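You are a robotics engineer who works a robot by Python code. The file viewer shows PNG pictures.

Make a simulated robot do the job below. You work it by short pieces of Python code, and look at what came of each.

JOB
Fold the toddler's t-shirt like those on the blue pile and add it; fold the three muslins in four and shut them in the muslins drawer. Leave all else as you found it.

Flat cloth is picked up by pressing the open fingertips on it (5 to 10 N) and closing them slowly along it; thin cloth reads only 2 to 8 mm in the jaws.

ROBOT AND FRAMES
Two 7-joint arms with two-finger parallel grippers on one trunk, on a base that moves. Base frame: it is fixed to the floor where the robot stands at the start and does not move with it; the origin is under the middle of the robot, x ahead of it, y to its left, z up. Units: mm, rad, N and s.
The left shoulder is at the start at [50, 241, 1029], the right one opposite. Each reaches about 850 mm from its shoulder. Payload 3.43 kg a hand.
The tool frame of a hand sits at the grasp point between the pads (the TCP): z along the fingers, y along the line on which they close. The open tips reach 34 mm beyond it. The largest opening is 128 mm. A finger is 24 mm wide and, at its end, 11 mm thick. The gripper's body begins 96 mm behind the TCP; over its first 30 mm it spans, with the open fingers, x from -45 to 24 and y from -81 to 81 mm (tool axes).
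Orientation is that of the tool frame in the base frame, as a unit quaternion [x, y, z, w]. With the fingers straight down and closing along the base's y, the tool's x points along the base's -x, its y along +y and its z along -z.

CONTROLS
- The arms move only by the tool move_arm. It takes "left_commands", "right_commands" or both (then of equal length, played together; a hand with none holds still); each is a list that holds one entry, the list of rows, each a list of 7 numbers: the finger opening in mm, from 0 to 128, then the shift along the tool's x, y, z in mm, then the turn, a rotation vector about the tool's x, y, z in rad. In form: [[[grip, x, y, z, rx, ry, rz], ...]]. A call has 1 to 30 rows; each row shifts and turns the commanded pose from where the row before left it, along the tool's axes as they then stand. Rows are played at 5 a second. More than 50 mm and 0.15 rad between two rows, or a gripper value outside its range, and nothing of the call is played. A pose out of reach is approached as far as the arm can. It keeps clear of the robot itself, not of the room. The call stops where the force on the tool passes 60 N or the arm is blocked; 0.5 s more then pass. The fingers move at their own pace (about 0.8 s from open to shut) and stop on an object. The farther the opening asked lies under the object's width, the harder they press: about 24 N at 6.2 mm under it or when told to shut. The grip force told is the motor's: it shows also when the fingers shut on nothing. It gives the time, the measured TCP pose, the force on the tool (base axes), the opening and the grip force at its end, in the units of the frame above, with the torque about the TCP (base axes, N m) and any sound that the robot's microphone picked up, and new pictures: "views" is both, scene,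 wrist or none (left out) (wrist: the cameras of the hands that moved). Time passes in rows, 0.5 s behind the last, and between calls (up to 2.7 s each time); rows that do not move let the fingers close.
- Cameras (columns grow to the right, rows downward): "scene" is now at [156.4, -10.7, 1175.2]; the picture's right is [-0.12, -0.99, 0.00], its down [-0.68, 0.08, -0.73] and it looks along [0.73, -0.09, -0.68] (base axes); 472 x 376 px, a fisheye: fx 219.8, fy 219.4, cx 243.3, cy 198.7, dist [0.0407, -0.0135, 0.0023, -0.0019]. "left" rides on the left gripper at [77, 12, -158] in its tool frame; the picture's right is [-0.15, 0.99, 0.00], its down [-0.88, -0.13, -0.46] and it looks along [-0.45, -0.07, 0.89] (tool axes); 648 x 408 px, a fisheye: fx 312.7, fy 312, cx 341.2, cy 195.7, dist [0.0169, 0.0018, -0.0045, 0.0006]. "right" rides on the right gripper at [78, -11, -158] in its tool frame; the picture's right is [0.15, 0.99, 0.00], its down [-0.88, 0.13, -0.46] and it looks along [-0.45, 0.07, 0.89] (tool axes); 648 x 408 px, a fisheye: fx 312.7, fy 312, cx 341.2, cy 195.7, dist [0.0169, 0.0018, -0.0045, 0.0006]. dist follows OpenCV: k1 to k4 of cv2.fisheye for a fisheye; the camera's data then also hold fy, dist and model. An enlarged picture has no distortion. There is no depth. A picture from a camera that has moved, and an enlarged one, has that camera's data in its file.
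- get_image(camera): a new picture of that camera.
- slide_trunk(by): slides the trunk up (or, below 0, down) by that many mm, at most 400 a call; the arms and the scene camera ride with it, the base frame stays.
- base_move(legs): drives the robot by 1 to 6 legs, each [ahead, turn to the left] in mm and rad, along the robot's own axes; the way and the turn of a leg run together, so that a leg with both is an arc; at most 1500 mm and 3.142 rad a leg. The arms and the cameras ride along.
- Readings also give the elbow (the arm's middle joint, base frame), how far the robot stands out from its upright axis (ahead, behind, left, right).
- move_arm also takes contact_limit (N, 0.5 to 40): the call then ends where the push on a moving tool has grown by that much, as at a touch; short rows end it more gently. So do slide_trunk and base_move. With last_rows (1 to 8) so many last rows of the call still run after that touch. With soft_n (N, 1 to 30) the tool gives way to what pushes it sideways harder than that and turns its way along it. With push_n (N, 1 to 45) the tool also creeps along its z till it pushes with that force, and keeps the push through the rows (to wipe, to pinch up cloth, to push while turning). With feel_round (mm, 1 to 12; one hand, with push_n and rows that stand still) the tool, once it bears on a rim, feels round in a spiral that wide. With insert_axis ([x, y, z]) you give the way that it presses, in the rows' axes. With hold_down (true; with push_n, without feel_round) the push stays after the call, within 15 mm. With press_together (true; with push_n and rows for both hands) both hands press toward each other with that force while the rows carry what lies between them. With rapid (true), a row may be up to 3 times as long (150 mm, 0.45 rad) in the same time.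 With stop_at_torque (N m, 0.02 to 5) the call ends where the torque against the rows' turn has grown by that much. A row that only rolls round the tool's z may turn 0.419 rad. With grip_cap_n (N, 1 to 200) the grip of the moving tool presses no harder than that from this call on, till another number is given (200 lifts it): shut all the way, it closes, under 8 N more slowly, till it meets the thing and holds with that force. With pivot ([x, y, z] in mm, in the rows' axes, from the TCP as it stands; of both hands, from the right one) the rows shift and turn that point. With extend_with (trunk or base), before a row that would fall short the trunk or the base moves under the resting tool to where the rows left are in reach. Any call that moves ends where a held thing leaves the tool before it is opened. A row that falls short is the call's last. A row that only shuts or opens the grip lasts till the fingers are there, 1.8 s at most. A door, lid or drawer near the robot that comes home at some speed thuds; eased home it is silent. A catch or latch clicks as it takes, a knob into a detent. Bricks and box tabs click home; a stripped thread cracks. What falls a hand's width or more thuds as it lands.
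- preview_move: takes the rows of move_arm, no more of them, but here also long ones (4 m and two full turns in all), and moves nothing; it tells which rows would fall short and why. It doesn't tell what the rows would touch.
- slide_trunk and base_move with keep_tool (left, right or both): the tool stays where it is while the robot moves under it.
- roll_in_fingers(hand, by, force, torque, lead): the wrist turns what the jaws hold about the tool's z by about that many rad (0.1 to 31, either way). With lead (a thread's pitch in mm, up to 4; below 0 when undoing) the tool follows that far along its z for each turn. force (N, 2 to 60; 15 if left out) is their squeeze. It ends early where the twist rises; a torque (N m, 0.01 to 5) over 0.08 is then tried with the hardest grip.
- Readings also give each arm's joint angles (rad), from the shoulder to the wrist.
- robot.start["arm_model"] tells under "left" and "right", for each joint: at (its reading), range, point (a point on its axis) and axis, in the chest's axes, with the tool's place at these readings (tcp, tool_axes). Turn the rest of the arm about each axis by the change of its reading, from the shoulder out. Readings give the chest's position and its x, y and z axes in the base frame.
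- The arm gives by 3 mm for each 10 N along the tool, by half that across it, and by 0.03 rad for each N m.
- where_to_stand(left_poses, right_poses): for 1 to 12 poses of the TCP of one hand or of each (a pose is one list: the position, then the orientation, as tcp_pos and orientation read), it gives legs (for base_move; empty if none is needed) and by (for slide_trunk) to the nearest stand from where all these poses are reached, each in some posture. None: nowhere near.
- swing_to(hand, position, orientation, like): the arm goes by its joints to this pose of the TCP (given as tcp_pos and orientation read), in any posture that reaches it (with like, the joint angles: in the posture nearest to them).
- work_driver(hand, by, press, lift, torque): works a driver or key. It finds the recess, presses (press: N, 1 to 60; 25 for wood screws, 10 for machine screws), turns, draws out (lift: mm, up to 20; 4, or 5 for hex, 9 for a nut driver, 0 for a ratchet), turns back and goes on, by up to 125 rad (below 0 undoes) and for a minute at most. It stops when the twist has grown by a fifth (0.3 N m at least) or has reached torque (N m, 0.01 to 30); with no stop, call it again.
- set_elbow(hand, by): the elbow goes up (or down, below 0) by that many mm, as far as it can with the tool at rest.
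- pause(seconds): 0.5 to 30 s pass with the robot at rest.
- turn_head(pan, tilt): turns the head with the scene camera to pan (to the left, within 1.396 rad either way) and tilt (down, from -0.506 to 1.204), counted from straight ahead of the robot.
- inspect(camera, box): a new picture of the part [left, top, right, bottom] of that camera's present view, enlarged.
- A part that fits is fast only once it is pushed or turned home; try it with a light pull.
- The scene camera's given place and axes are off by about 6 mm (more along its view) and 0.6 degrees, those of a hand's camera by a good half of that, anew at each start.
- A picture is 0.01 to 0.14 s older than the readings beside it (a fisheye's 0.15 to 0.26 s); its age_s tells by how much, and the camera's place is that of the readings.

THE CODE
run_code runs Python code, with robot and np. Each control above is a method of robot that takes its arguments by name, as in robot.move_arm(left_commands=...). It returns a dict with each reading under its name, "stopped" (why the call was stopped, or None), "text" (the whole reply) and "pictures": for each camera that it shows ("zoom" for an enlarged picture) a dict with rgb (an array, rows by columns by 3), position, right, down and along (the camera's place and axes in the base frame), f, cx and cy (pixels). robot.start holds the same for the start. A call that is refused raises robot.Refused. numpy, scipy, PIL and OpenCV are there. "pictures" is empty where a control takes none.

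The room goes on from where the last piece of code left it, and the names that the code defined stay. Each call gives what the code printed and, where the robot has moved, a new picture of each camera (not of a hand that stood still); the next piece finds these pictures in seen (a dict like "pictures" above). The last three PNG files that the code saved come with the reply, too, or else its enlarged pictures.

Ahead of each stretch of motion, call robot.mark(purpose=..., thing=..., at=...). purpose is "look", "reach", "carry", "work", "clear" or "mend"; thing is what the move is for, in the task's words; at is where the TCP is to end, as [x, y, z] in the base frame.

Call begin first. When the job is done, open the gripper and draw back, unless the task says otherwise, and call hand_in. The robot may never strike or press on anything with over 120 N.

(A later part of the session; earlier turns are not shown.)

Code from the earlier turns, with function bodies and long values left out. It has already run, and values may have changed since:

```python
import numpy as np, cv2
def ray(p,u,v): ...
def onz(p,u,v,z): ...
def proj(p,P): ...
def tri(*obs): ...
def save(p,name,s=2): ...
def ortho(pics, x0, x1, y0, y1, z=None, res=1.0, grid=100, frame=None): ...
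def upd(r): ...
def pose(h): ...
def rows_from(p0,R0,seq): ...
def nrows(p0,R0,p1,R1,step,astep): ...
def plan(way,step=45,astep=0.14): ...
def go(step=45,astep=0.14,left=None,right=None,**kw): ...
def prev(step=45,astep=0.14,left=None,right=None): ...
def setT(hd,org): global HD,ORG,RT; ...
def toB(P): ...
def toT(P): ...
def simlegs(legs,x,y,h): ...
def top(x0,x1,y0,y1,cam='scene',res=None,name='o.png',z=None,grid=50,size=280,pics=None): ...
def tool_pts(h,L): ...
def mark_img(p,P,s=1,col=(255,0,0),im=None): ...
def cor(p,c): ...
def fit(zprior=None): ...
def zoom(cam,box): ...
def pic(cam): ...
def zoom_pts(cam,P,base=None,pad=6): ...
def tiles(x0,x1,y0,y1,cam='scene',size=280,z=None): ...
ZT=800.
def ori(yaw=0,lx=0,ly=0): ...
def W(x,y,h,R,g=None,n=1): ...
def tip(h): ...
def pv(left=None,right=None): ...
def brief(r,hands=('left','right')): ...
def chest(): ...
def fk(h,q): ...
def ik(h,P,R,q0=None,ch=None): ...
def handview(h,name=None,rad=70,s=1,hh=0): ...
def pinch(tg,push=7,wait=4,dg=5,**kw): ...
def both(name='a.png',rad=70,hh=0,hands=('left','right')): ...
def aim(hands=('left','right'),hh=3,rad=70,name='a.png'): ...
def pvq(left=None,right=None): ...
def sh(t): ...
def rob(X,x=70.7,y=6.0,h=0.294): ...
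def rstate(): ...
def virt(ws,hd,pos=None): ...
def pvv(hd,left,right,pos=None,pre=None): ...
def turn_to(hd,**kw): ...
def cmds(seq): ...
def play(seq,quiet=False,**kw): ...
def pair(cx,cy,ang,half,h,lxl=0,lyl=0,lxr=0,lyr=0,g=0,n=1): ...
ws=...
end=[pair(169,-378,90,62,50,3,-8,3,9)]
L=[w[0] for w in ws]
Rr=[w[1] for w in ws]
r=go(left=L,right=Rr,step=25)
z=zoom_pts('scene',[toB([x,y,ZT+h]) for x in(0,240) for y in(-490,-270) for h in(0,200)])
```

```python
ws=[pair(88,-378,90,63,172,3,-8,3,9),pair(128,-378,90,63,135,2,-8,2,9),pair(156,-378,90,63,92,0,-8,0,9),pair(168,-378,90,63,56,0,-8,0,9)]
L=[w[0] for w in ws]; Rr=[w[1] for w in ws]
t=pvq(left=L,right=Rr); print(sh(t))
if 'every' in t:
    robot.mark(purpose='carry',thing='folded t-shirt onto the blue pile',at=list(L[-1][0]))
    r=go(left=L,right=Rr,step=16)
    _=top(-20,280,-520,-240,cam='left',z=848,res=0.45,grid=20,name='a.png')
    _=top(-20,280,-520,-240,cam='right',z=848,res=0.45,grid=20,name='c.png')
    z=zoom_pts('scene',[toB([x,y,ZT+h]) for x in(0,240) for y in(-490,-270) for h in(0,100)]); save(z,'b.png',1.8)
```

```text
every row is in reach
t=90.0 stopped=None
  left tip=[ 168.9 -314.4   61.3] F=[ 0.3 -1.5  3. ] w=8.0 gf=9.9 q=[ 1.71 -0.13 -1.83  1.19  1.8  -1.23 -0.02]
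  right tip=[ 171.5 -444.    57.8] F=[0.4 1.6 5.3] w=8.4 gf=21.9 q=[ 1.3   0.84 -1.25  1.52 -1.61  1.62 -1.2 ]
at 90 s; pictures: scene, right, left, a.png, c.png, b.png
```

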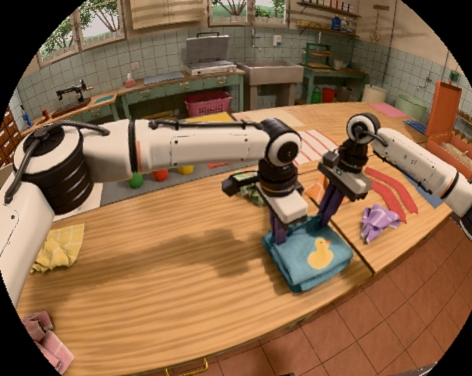

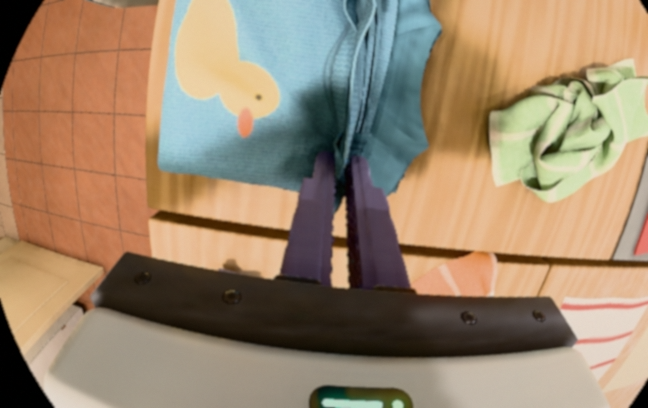

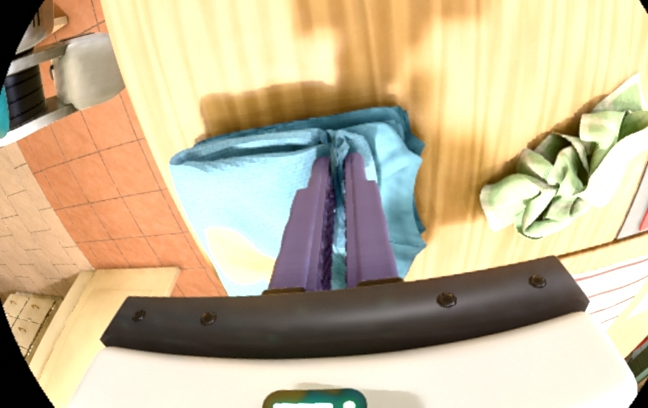

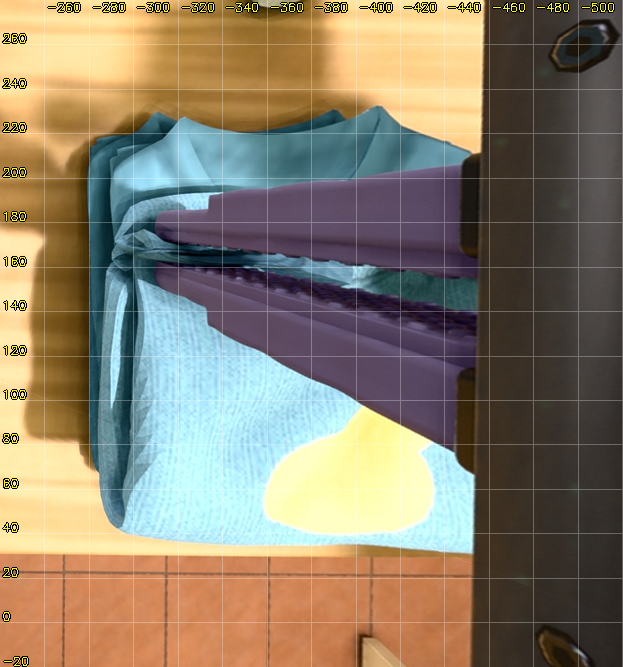

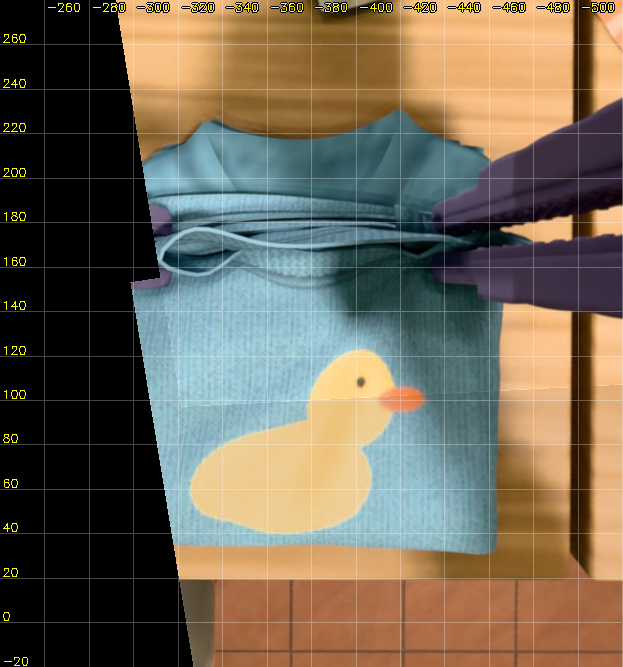

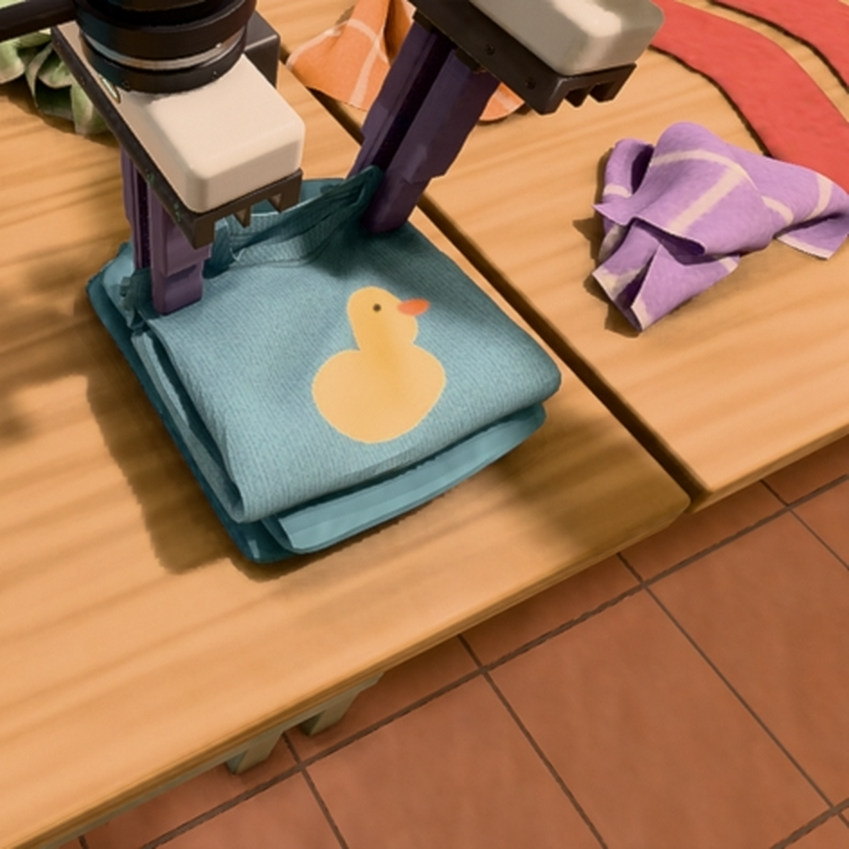

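```python
ws=[pair(182,-379,90,64,66,3,-8,3,9,g=30,n=3),pair(208,-379,90,64,80,8,-8,8,9,g=46,n=3),pair(232,-379,90,64,105,14,-8,14,9,g=46,n=2)]
L=[w[0] for w in ws]; Rr=[w[1] for w in ws]
t=pvq(left=L,right=Rr); print(sh(t))
if 'every' in t:
    robot.mark(purpose='clear',thing='folded t-shirt on the pile',at=list(L[-1][0]))
    r=go(left=L,right=Rr,step=16)
    _=top(-20,280,-520,-240,cam='right',z=858,res=0.45,grid=20,name='c.png')
    z=zoom_pts('scene',[toB([x,y,ZT+h]) for x in(0,240) for y in(-490,-270) for h in(0,100)]); save(z,'b.png',1.8)
    z=zoom_pts('left',[toB([x,y,ZT+h]) for x in(20,240) for y in(-400,-270) for h in(0,70)]); save(z,'a.png',1.2)
```

```text
every row is in reach
t=92.4 stopped=None
  left tip=[ 229.7 -313.3  100.5] F=[-0.4  1.  -0.1] w=46.3 gf=0.0 q=[ 1.82 -0.14 -1.86  1.2   1.66 -1.23  0.04]
  right tip=[ 230.4 -440.5  102.5] F=[ 0.7  0.4 -1.4] w=45.7 gf=0.0 q=[ 1.34  0.83 -1.19  1.53 -1.67  1.5  -1.19]
at 92 s; pictures: scene, right, left, c.png, b.png, a.png
```

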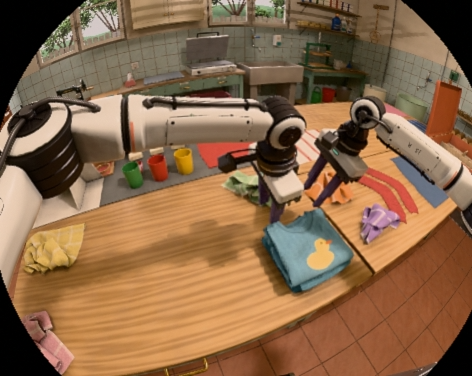

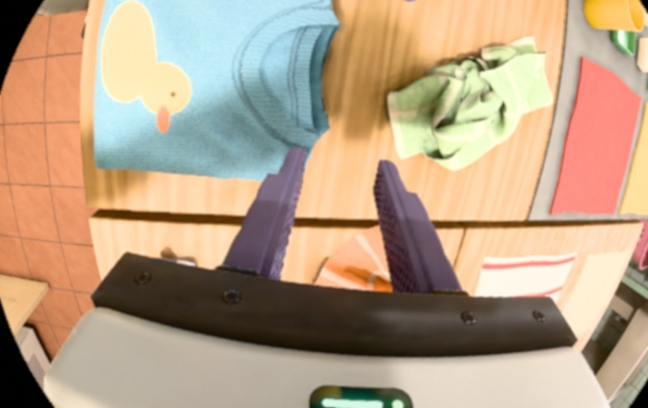

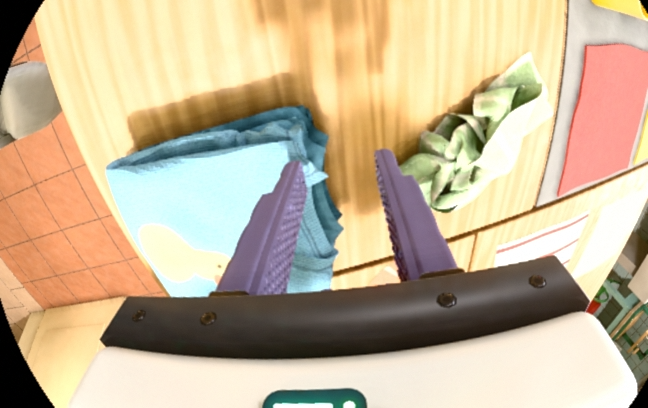

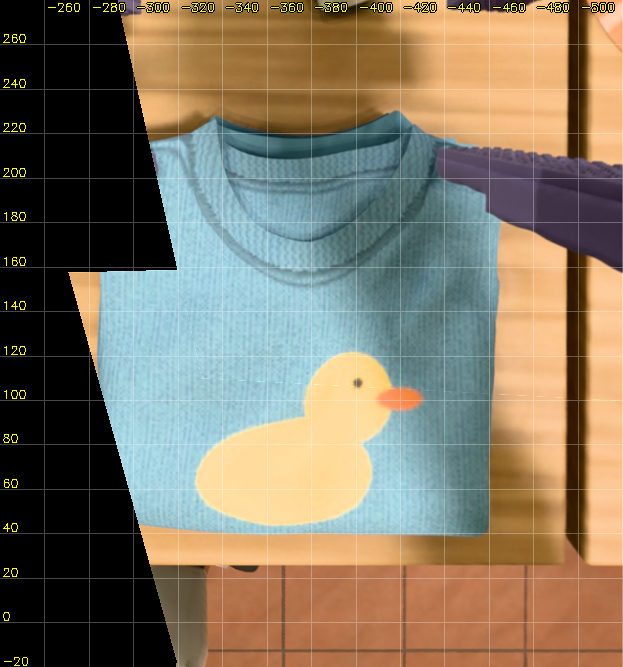

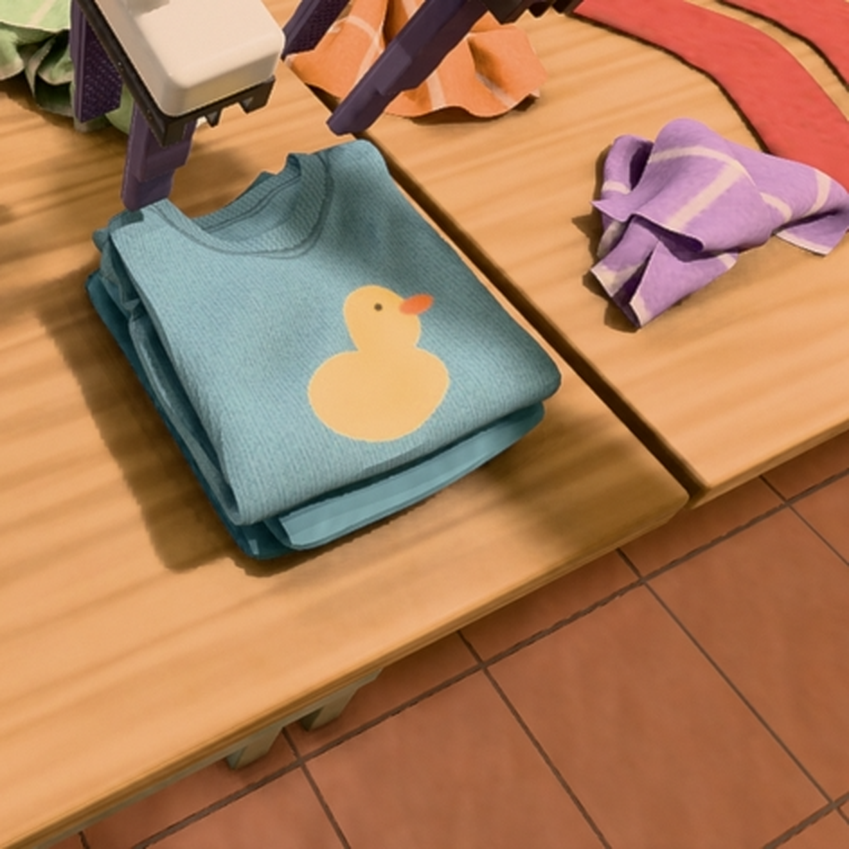

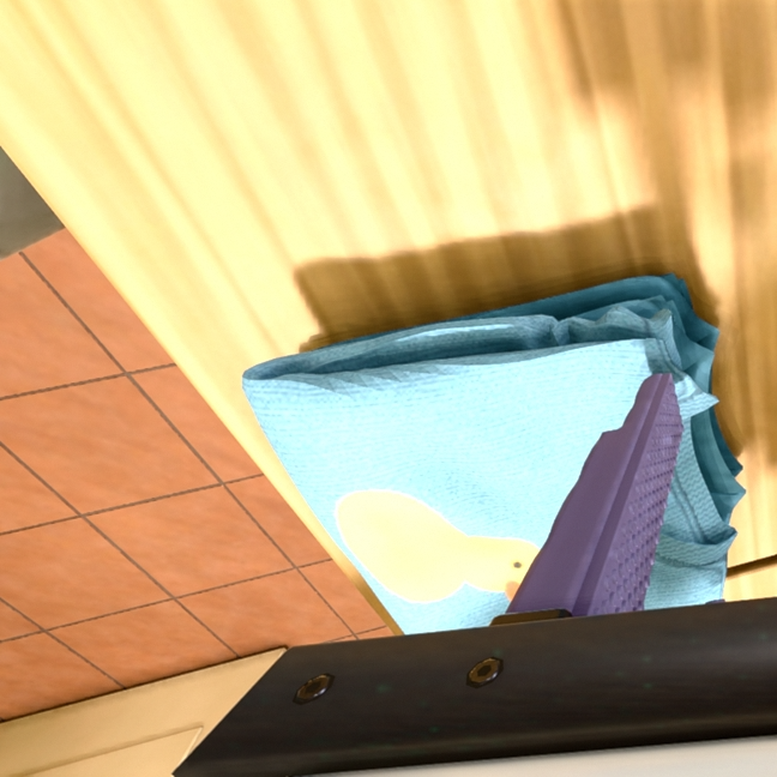

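```python
P=[toB([x,y,ZT+h]) for x in(290,555) for y in(-460,-265) for h in(0,40)]
gs=zoom_pts('scene',P,pad=0); gl=zoom_pts('left',P,pad=0); gr=zoom_pts('right',P,pad=0)
save(gs,'a.png',2); save(gl,'b.png',1.5); save(gr,'c.png',1.5)
```

```text
at 92 s; pictures: a.png, b.png, c.png
```

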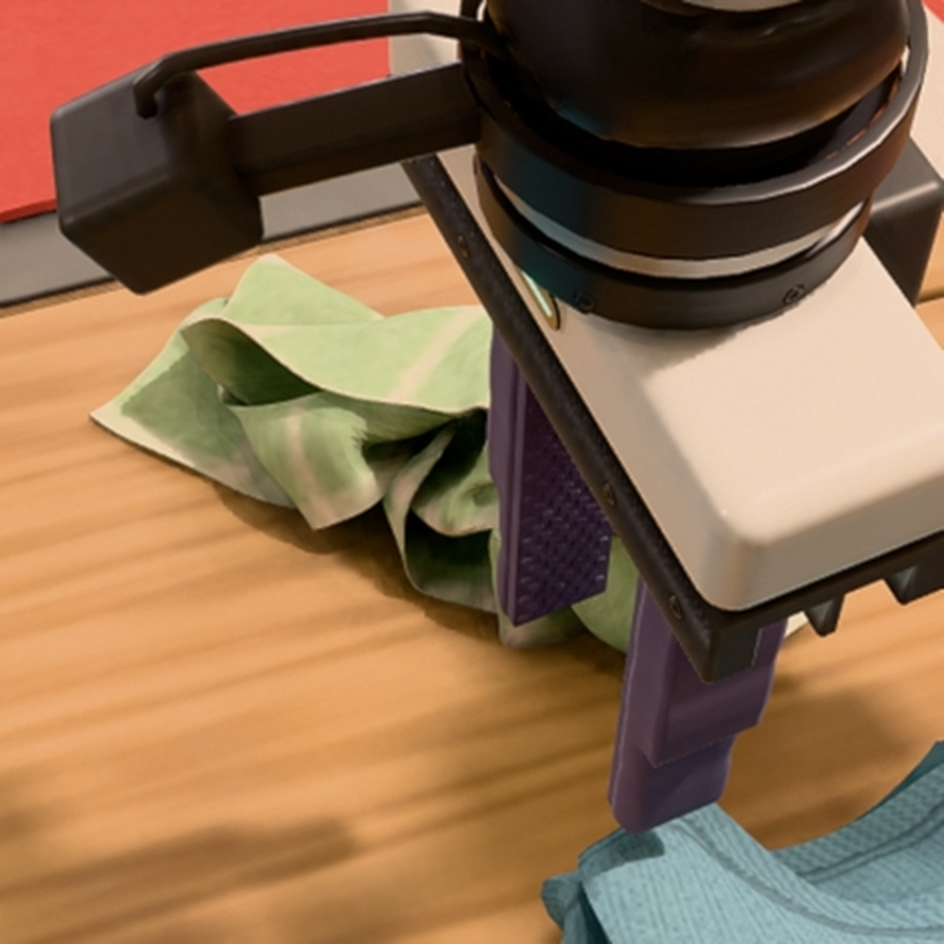

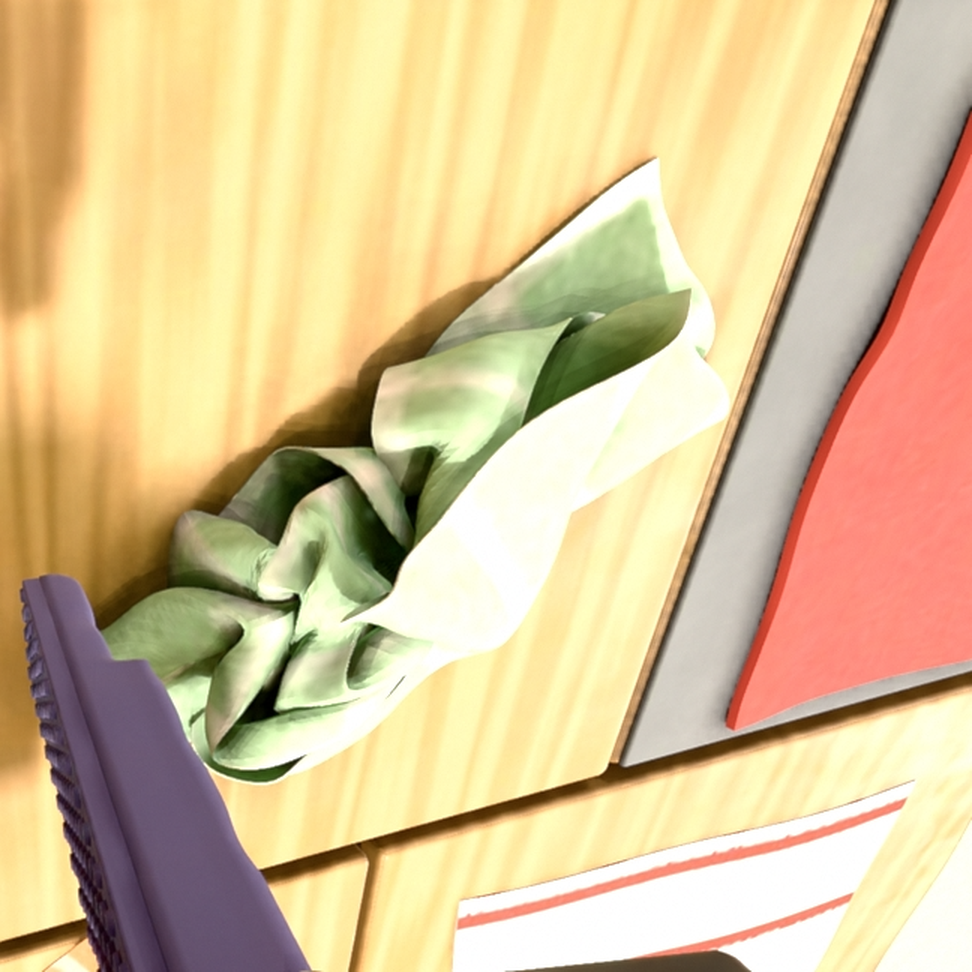

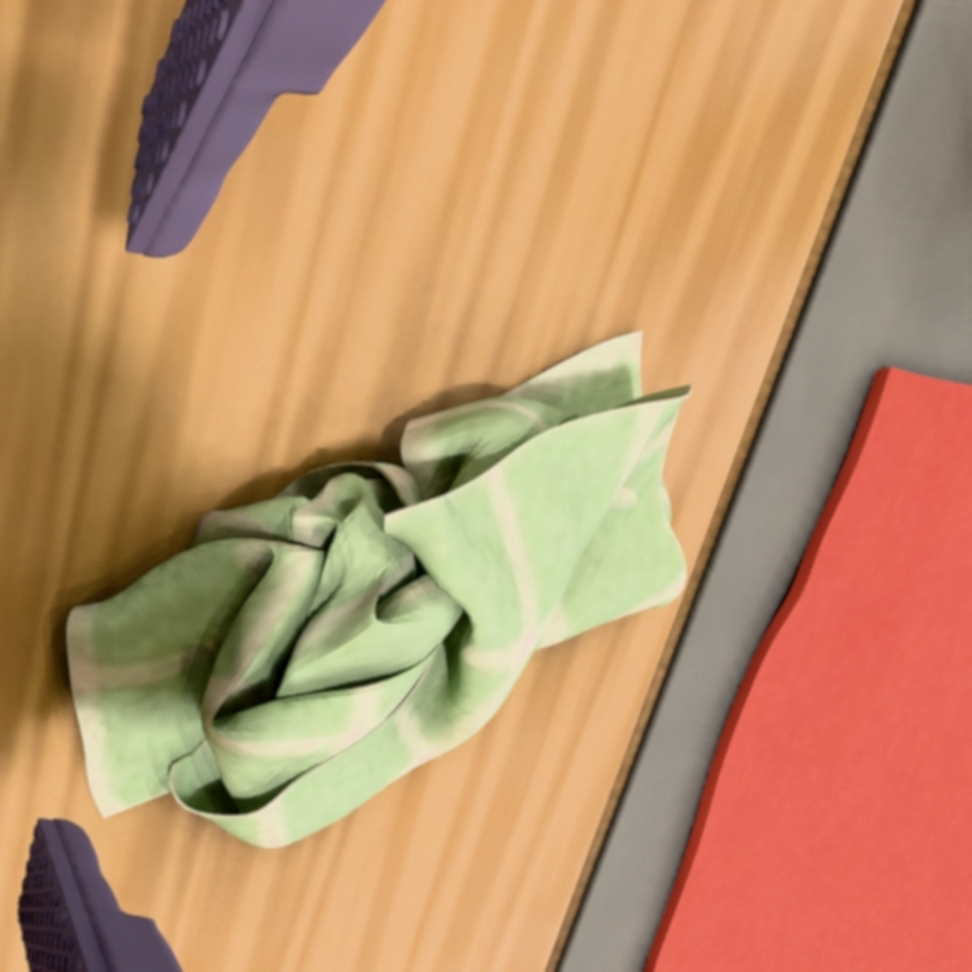

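```python
def T3(*obs):
    X,e=tri(*obs); t=toT(X); t[2]-=ZT; return t.round(1),np.round(e,1)
k=1.5
for nm,a_,b_ in [('C2',(343,621),(385,515)),('C1',(656,158),(640,332)),('bend',(690,290),(690,387)),('stripe on edge1',(457,500),(487,473)),('edge2',(437,645),(462,607)),('knob',(380,370),(405,422))]:
    print(nm,*T3((gl,a_[0]/k,a_[1]/k),(gr,b_[0]/k,b_[1]/k)))
print('C3',toT(onz(gr,105/k,817/k,802)))
print(T3((gl,656/k,158/k),(gr,640/k,332/k),(gs,90/2,415/2)))
_=top(280,560,-480,-240,cam='right',z=835,res=0.3,grid=20,name='c.png',size=150)
```

```text
C2 [ 347.1 -351.9   80.9] [0.3 0.3]
C1 [ 482.7 -269.5   13.6] [0.6 0.6]
bend [ 465.1 -296.    51.7] [0.2 0.2]
stripe on edge1 [ 389.2 -333.6   65.5] [0.6 0.6]
edge2 [ 380.4 -369.8   78.8] [0. 0.]
knob [ 397.5 -312.2   16.8] [0.5 0.5]
C3 [ 326.68910192 -449.6279702   802.        ]
(array([ 483.7, -269.1,   11.2]), array([1.9, 0.6, 2.3]))
at 92 s; pictures: c.png
```

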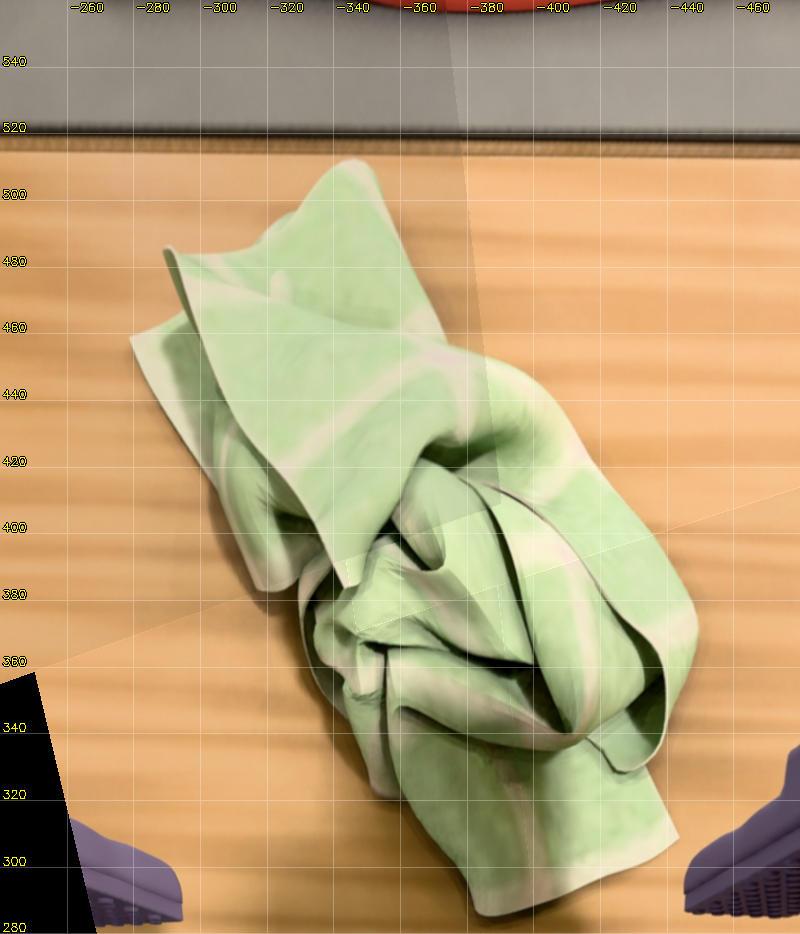

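```python
for nm,a_,b_ in [('lump',(262,590),(300,530)),('fold',(297,597),(325,548)),('rim',(347,478),(350,478))]:
    print(nm,*T3((gl,a_[0]/k,a_[1]/k),(gr,b_[0]/k,b_[1]/k)))
L=[W(215,-150,150,ori(-90,15,-12),40),W(190,20,190,ori(-90,15,-20),40)]
Rr=[W(270,-410,135,ori(-90,25,4),40),W(335,-353,95,ori(-90,45,0),40)]
print(sh(pvq(left=L+[L[-1]]*2,right=Rr+[W(373,-353,76,ori(-90,45,0)),W(330,-300,300,ori(-90,45,0))])))
print(sh(robot.preview_move(**cmds(plan({'left':L,'right':Rr})))['text']))
```

```text
lump [ 341.7 -354.6   53.1] [0.8 0.8]
fold [ 350.8 -358.2   55.1] [0.1 0.1]
rim [ 373.4 -334.5   34.4] [3.8 3.8]
every row is in reach
every row is in reach
at 92 s; pictures: scene
```

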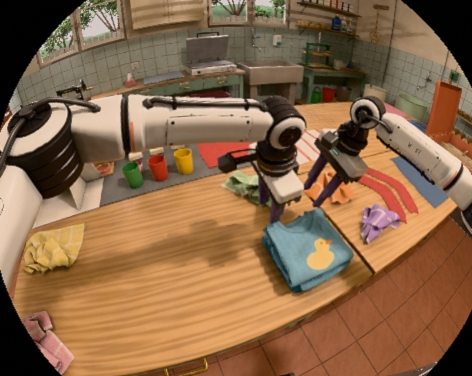

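```python
Rr=[W(270,-410,130,ori(-90,28,4),36),W(325,-353,87,ori(-90,50,0),34)]
t=sh(pvq(left=L+[L[-1]],right=Rr+[W(373,-353,79,ori(-90,50,0))])); print(t)
if 'every' in t:
    robot.mark(purpose='reach',thing='green muslin: top corner',at=list(Rr[-1][0]))
    r=go(left=L,right=Rr)
    P=[toB([x,y,ZT+h]) for x in(290,430) for y in(-400,-310) for h in(30,120)]
    a=zoom_pts('right',P,pad=0); b=zoom_pts('scene',P,pad=0); save(a,'a.png',1.2); save(b,'b.png',1.5)
```

```text
every row is in reach
t=94.8 stopped=None
  left tip=[189.1  21.2 190.7] F=[0.3 1.4 0.2] w=40.1 gf=0.0 q=[ 2.16  1.23 -1.85  2.35  1.71 -1.24 -0.16]
  right tip=[ 324.1 -354.    88.3] F=[ 0.1  0.3 -0.3] w=34.9 gf=0.0 q=[ 1.12  0.74 -1.29  1.87 -2.58  1.06 -0.61]
at 95 s; pictures: scene, right, left, a.png, b.png
```

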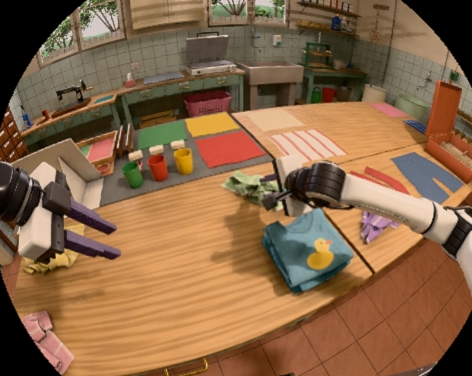

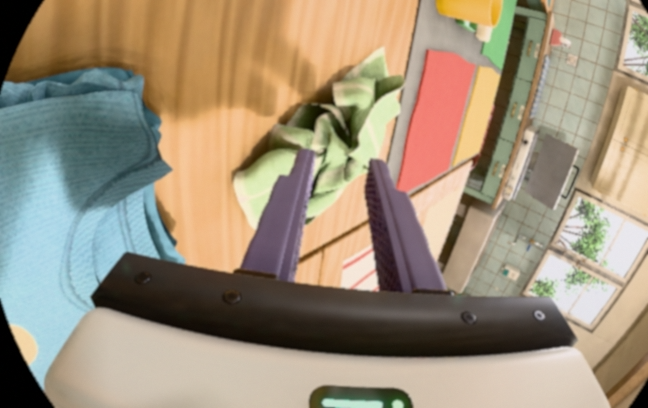

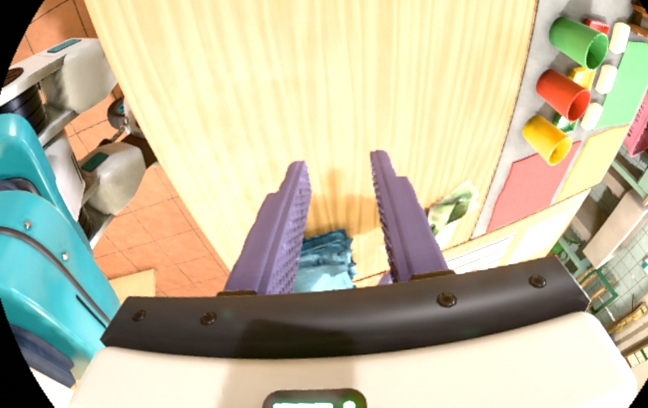

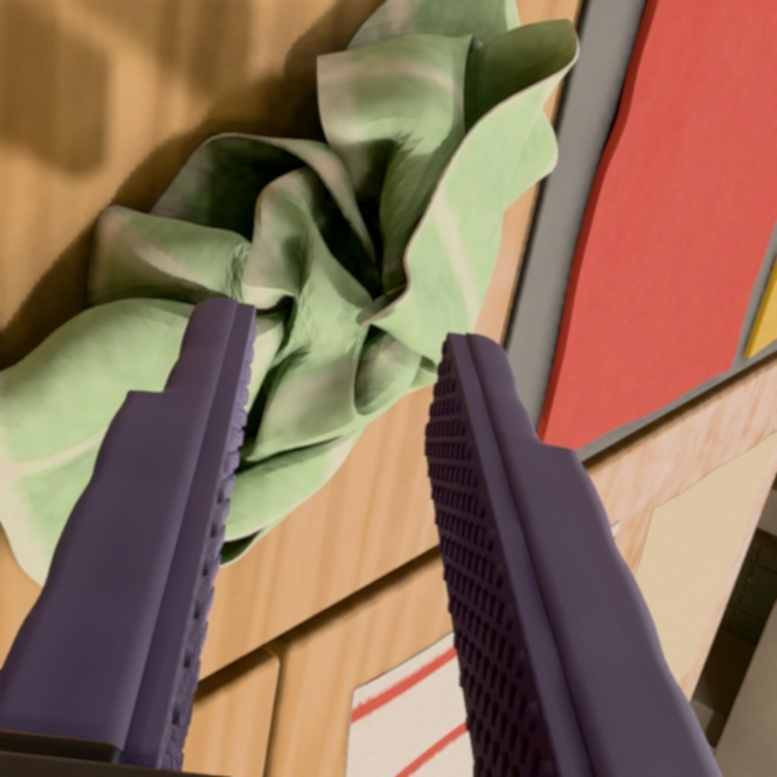

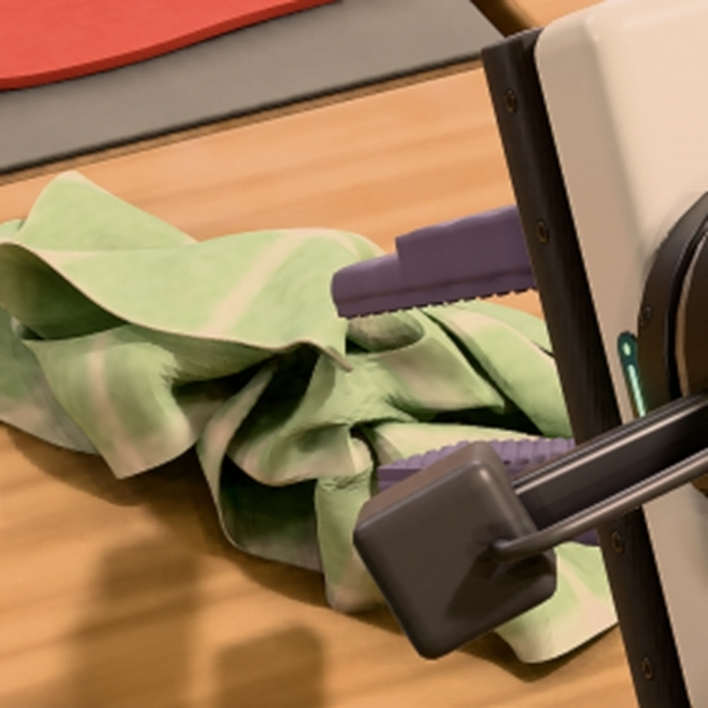

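```python
print(T3((a,362/1.2,322/1.2),(b,352/1.5,370/1.5)))
robot.mark(purpose='reach',thing='green muslin: top corner',at=list(W(372,-353,80,ori(-90,50,0))[0]))
R_=ori(-90,50,0)
r=go(right=[W(372,-353,80,R_,34,3),W(372,-353,80,R_,0,1),W(372,-353,80,R_,0,2)])
a=zoom_pts('right',P,pad=0); b=zoom_pts('scene',P,pad=0); save(a,'a.png',1.2); save(b,'b.png',1.5)
```

```text
(array([ 366.1, -363.1,   59. ]), array([1., 1.]))
t=97.3 stopped=None
  right tip=[ 373.2 -352.3   80.1] F=[ 0.3 -0.2  0.2] w=1.8 gf=24.1 q=[ 1.15  0.62 -1.29  1.65 -2.54  0.99 -0.69]
at 97 s; pictures: scene, right, a.png, b.png
```

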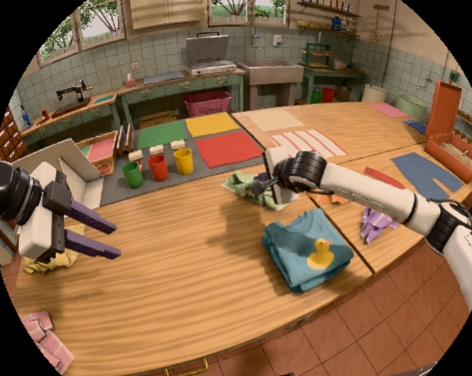

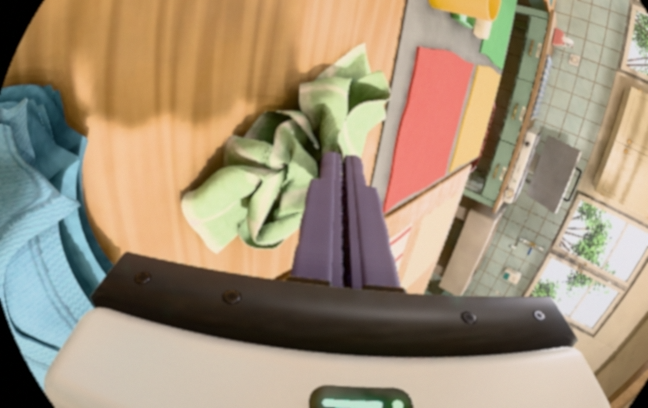

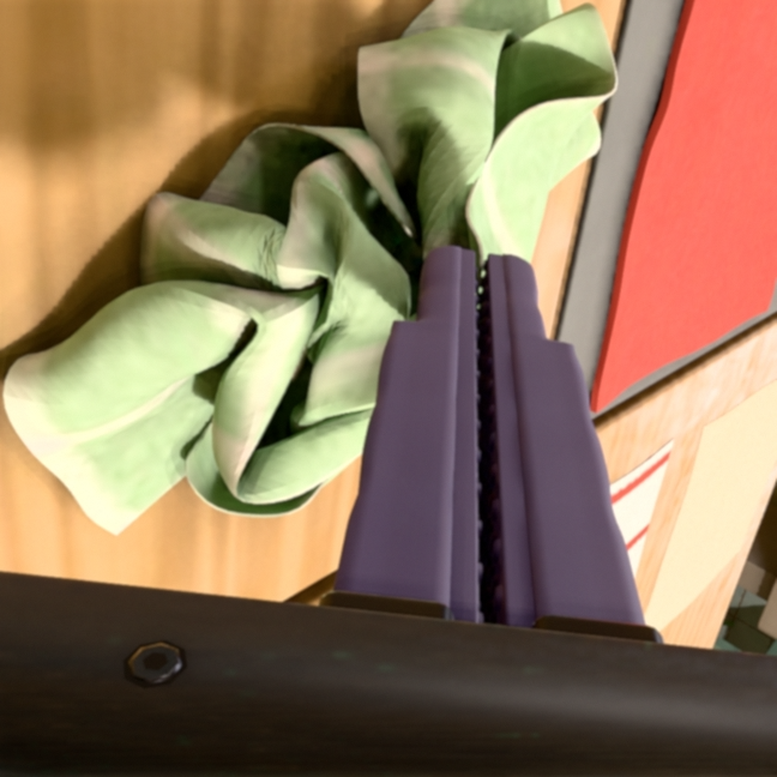

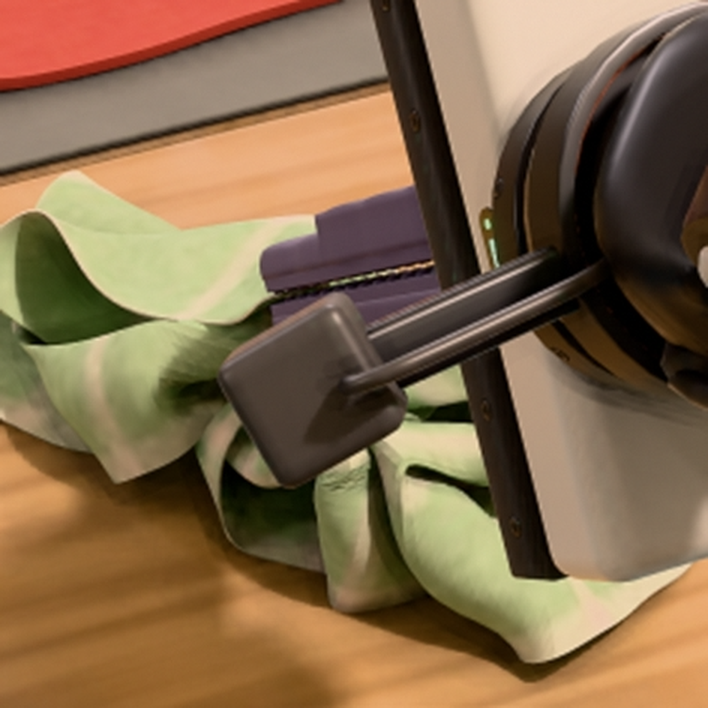

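```python
Rr=[W(378,-335,200,ori(-90,50,0),0),W(360,-270,340,ori(-90,55,0),0)]
t=sh(pvq(right=Rr+[W(280,-170,470,ori(-90,60,0),0),W(250,-170,540,ori(-90,65,0),0)])); print(t)
robot.mark(purpose='carry',thing='green muslin: lift by its corner',at=list(Rr[-1][0]))
r=go(right=Rr,step=30)
P=[toB([x,y,ZT+h]) for x in(290,500) for y in(-450,-200) for h in(0,360)]
b=zoom_pts('scene',P,pad=0); save(b,'b.png',1.8)
```

```text
every row is in reach
t=100.0 stopped=None
  right tip=[ 360.4 -266.6  340.8] F=[-0.4  0.2 -0.3] w=1.5 gf=24.1 q=[ 1.6   0.42 -1.13  1.72 -2.28  1.44 -0.66]
at 100 s; pictures: scene, right, b.png
```

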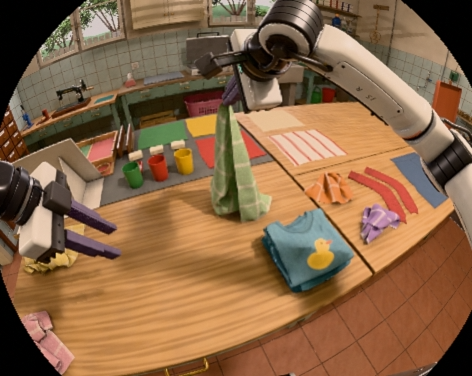

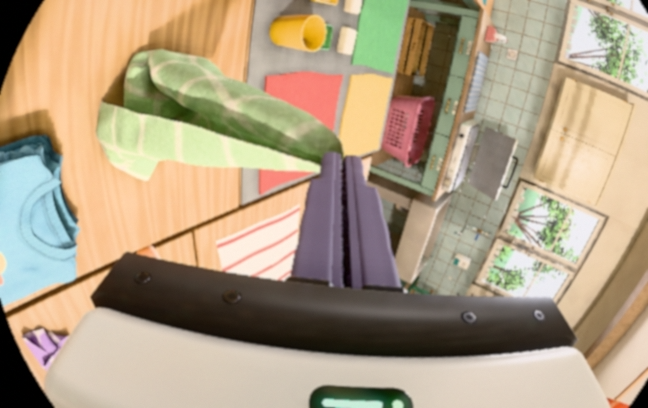

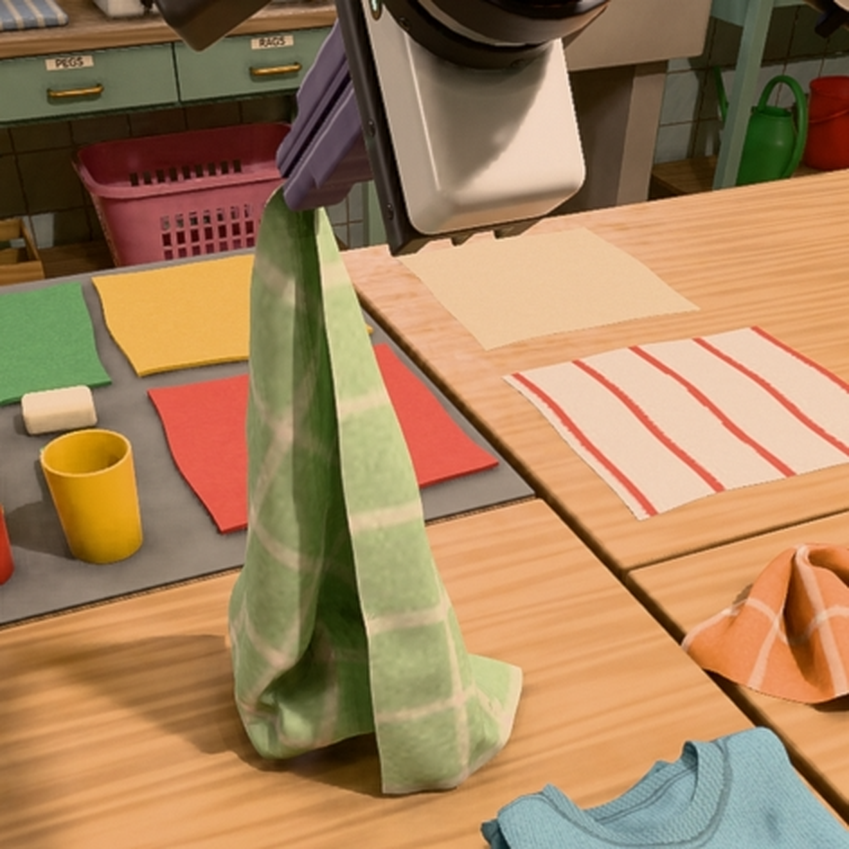

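```python
Rr=[W(320,-190,470,ori(-90,60,0),0),W(260,-170,570,ori(-90,68,0),0)]
t=sh(pvq(right=Rr)); print(t)
if 'every' in t:
    robot.mark(purpose='carry',thing='green muslin: lift by its corner',at=list(Rr[-1][0]))
    r=go(right=Rr,step=30)
    P=[toB([x,y,ZT+h]) for x in(200,350) for y in(-280,-80) for h in(0,400)]
    b=zoom_pts('scene',P,pad=0); save(b,'b.png',2)
    P=[toB([x,y,ZT+h]) for x in(170,380) for y in(-280,-80) for h in(0,500)]
    a=zoom_pts('right',P,pad=0); save(a,'a.png',1.4)
```

```text
every row is in reach
t=103.7 stopped=None
  right tip=[ 258.9 -173.9  569.2] F=[-0.   0.4  0.2] w=1.5 gf=24.0 q=[ 2.05  0.19 -0.97  1.65 -2.15  1.74 -0.54]
at 104 s; pictures: scene, right, b.png, a.png
```

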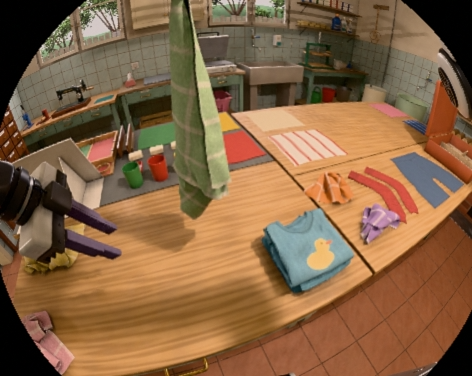

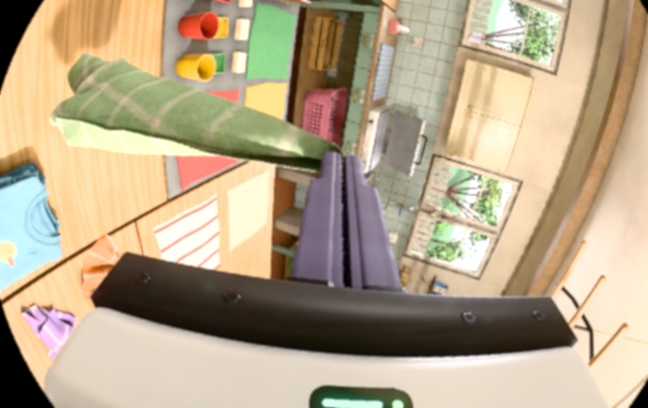

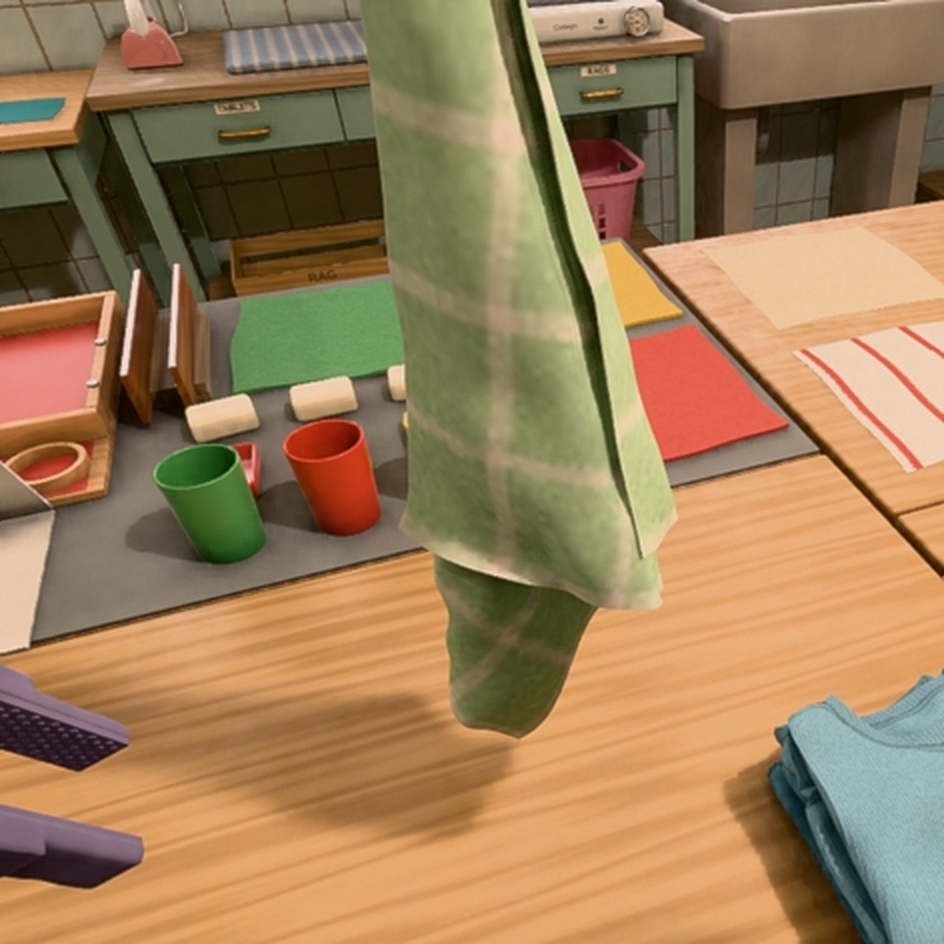

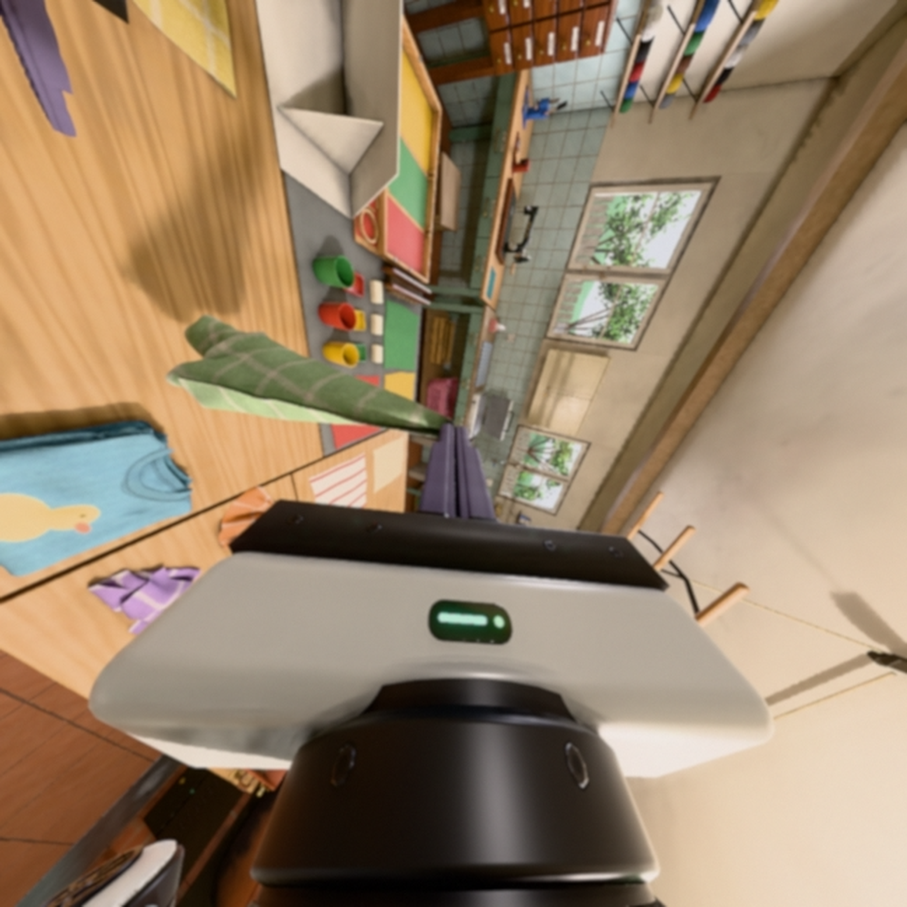

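```python
b=zoom('scene',[170,150,240,220]); a=zoom('right',[40,50,150,160]); save(b,'b.png',2); save(a,'a.png',1.4)
c=zoom('scene',[150,0,260,120]); save(c,'c.png',1.6)
```

```text
at 108 s; pictures: b.png, a.png, c.png
```

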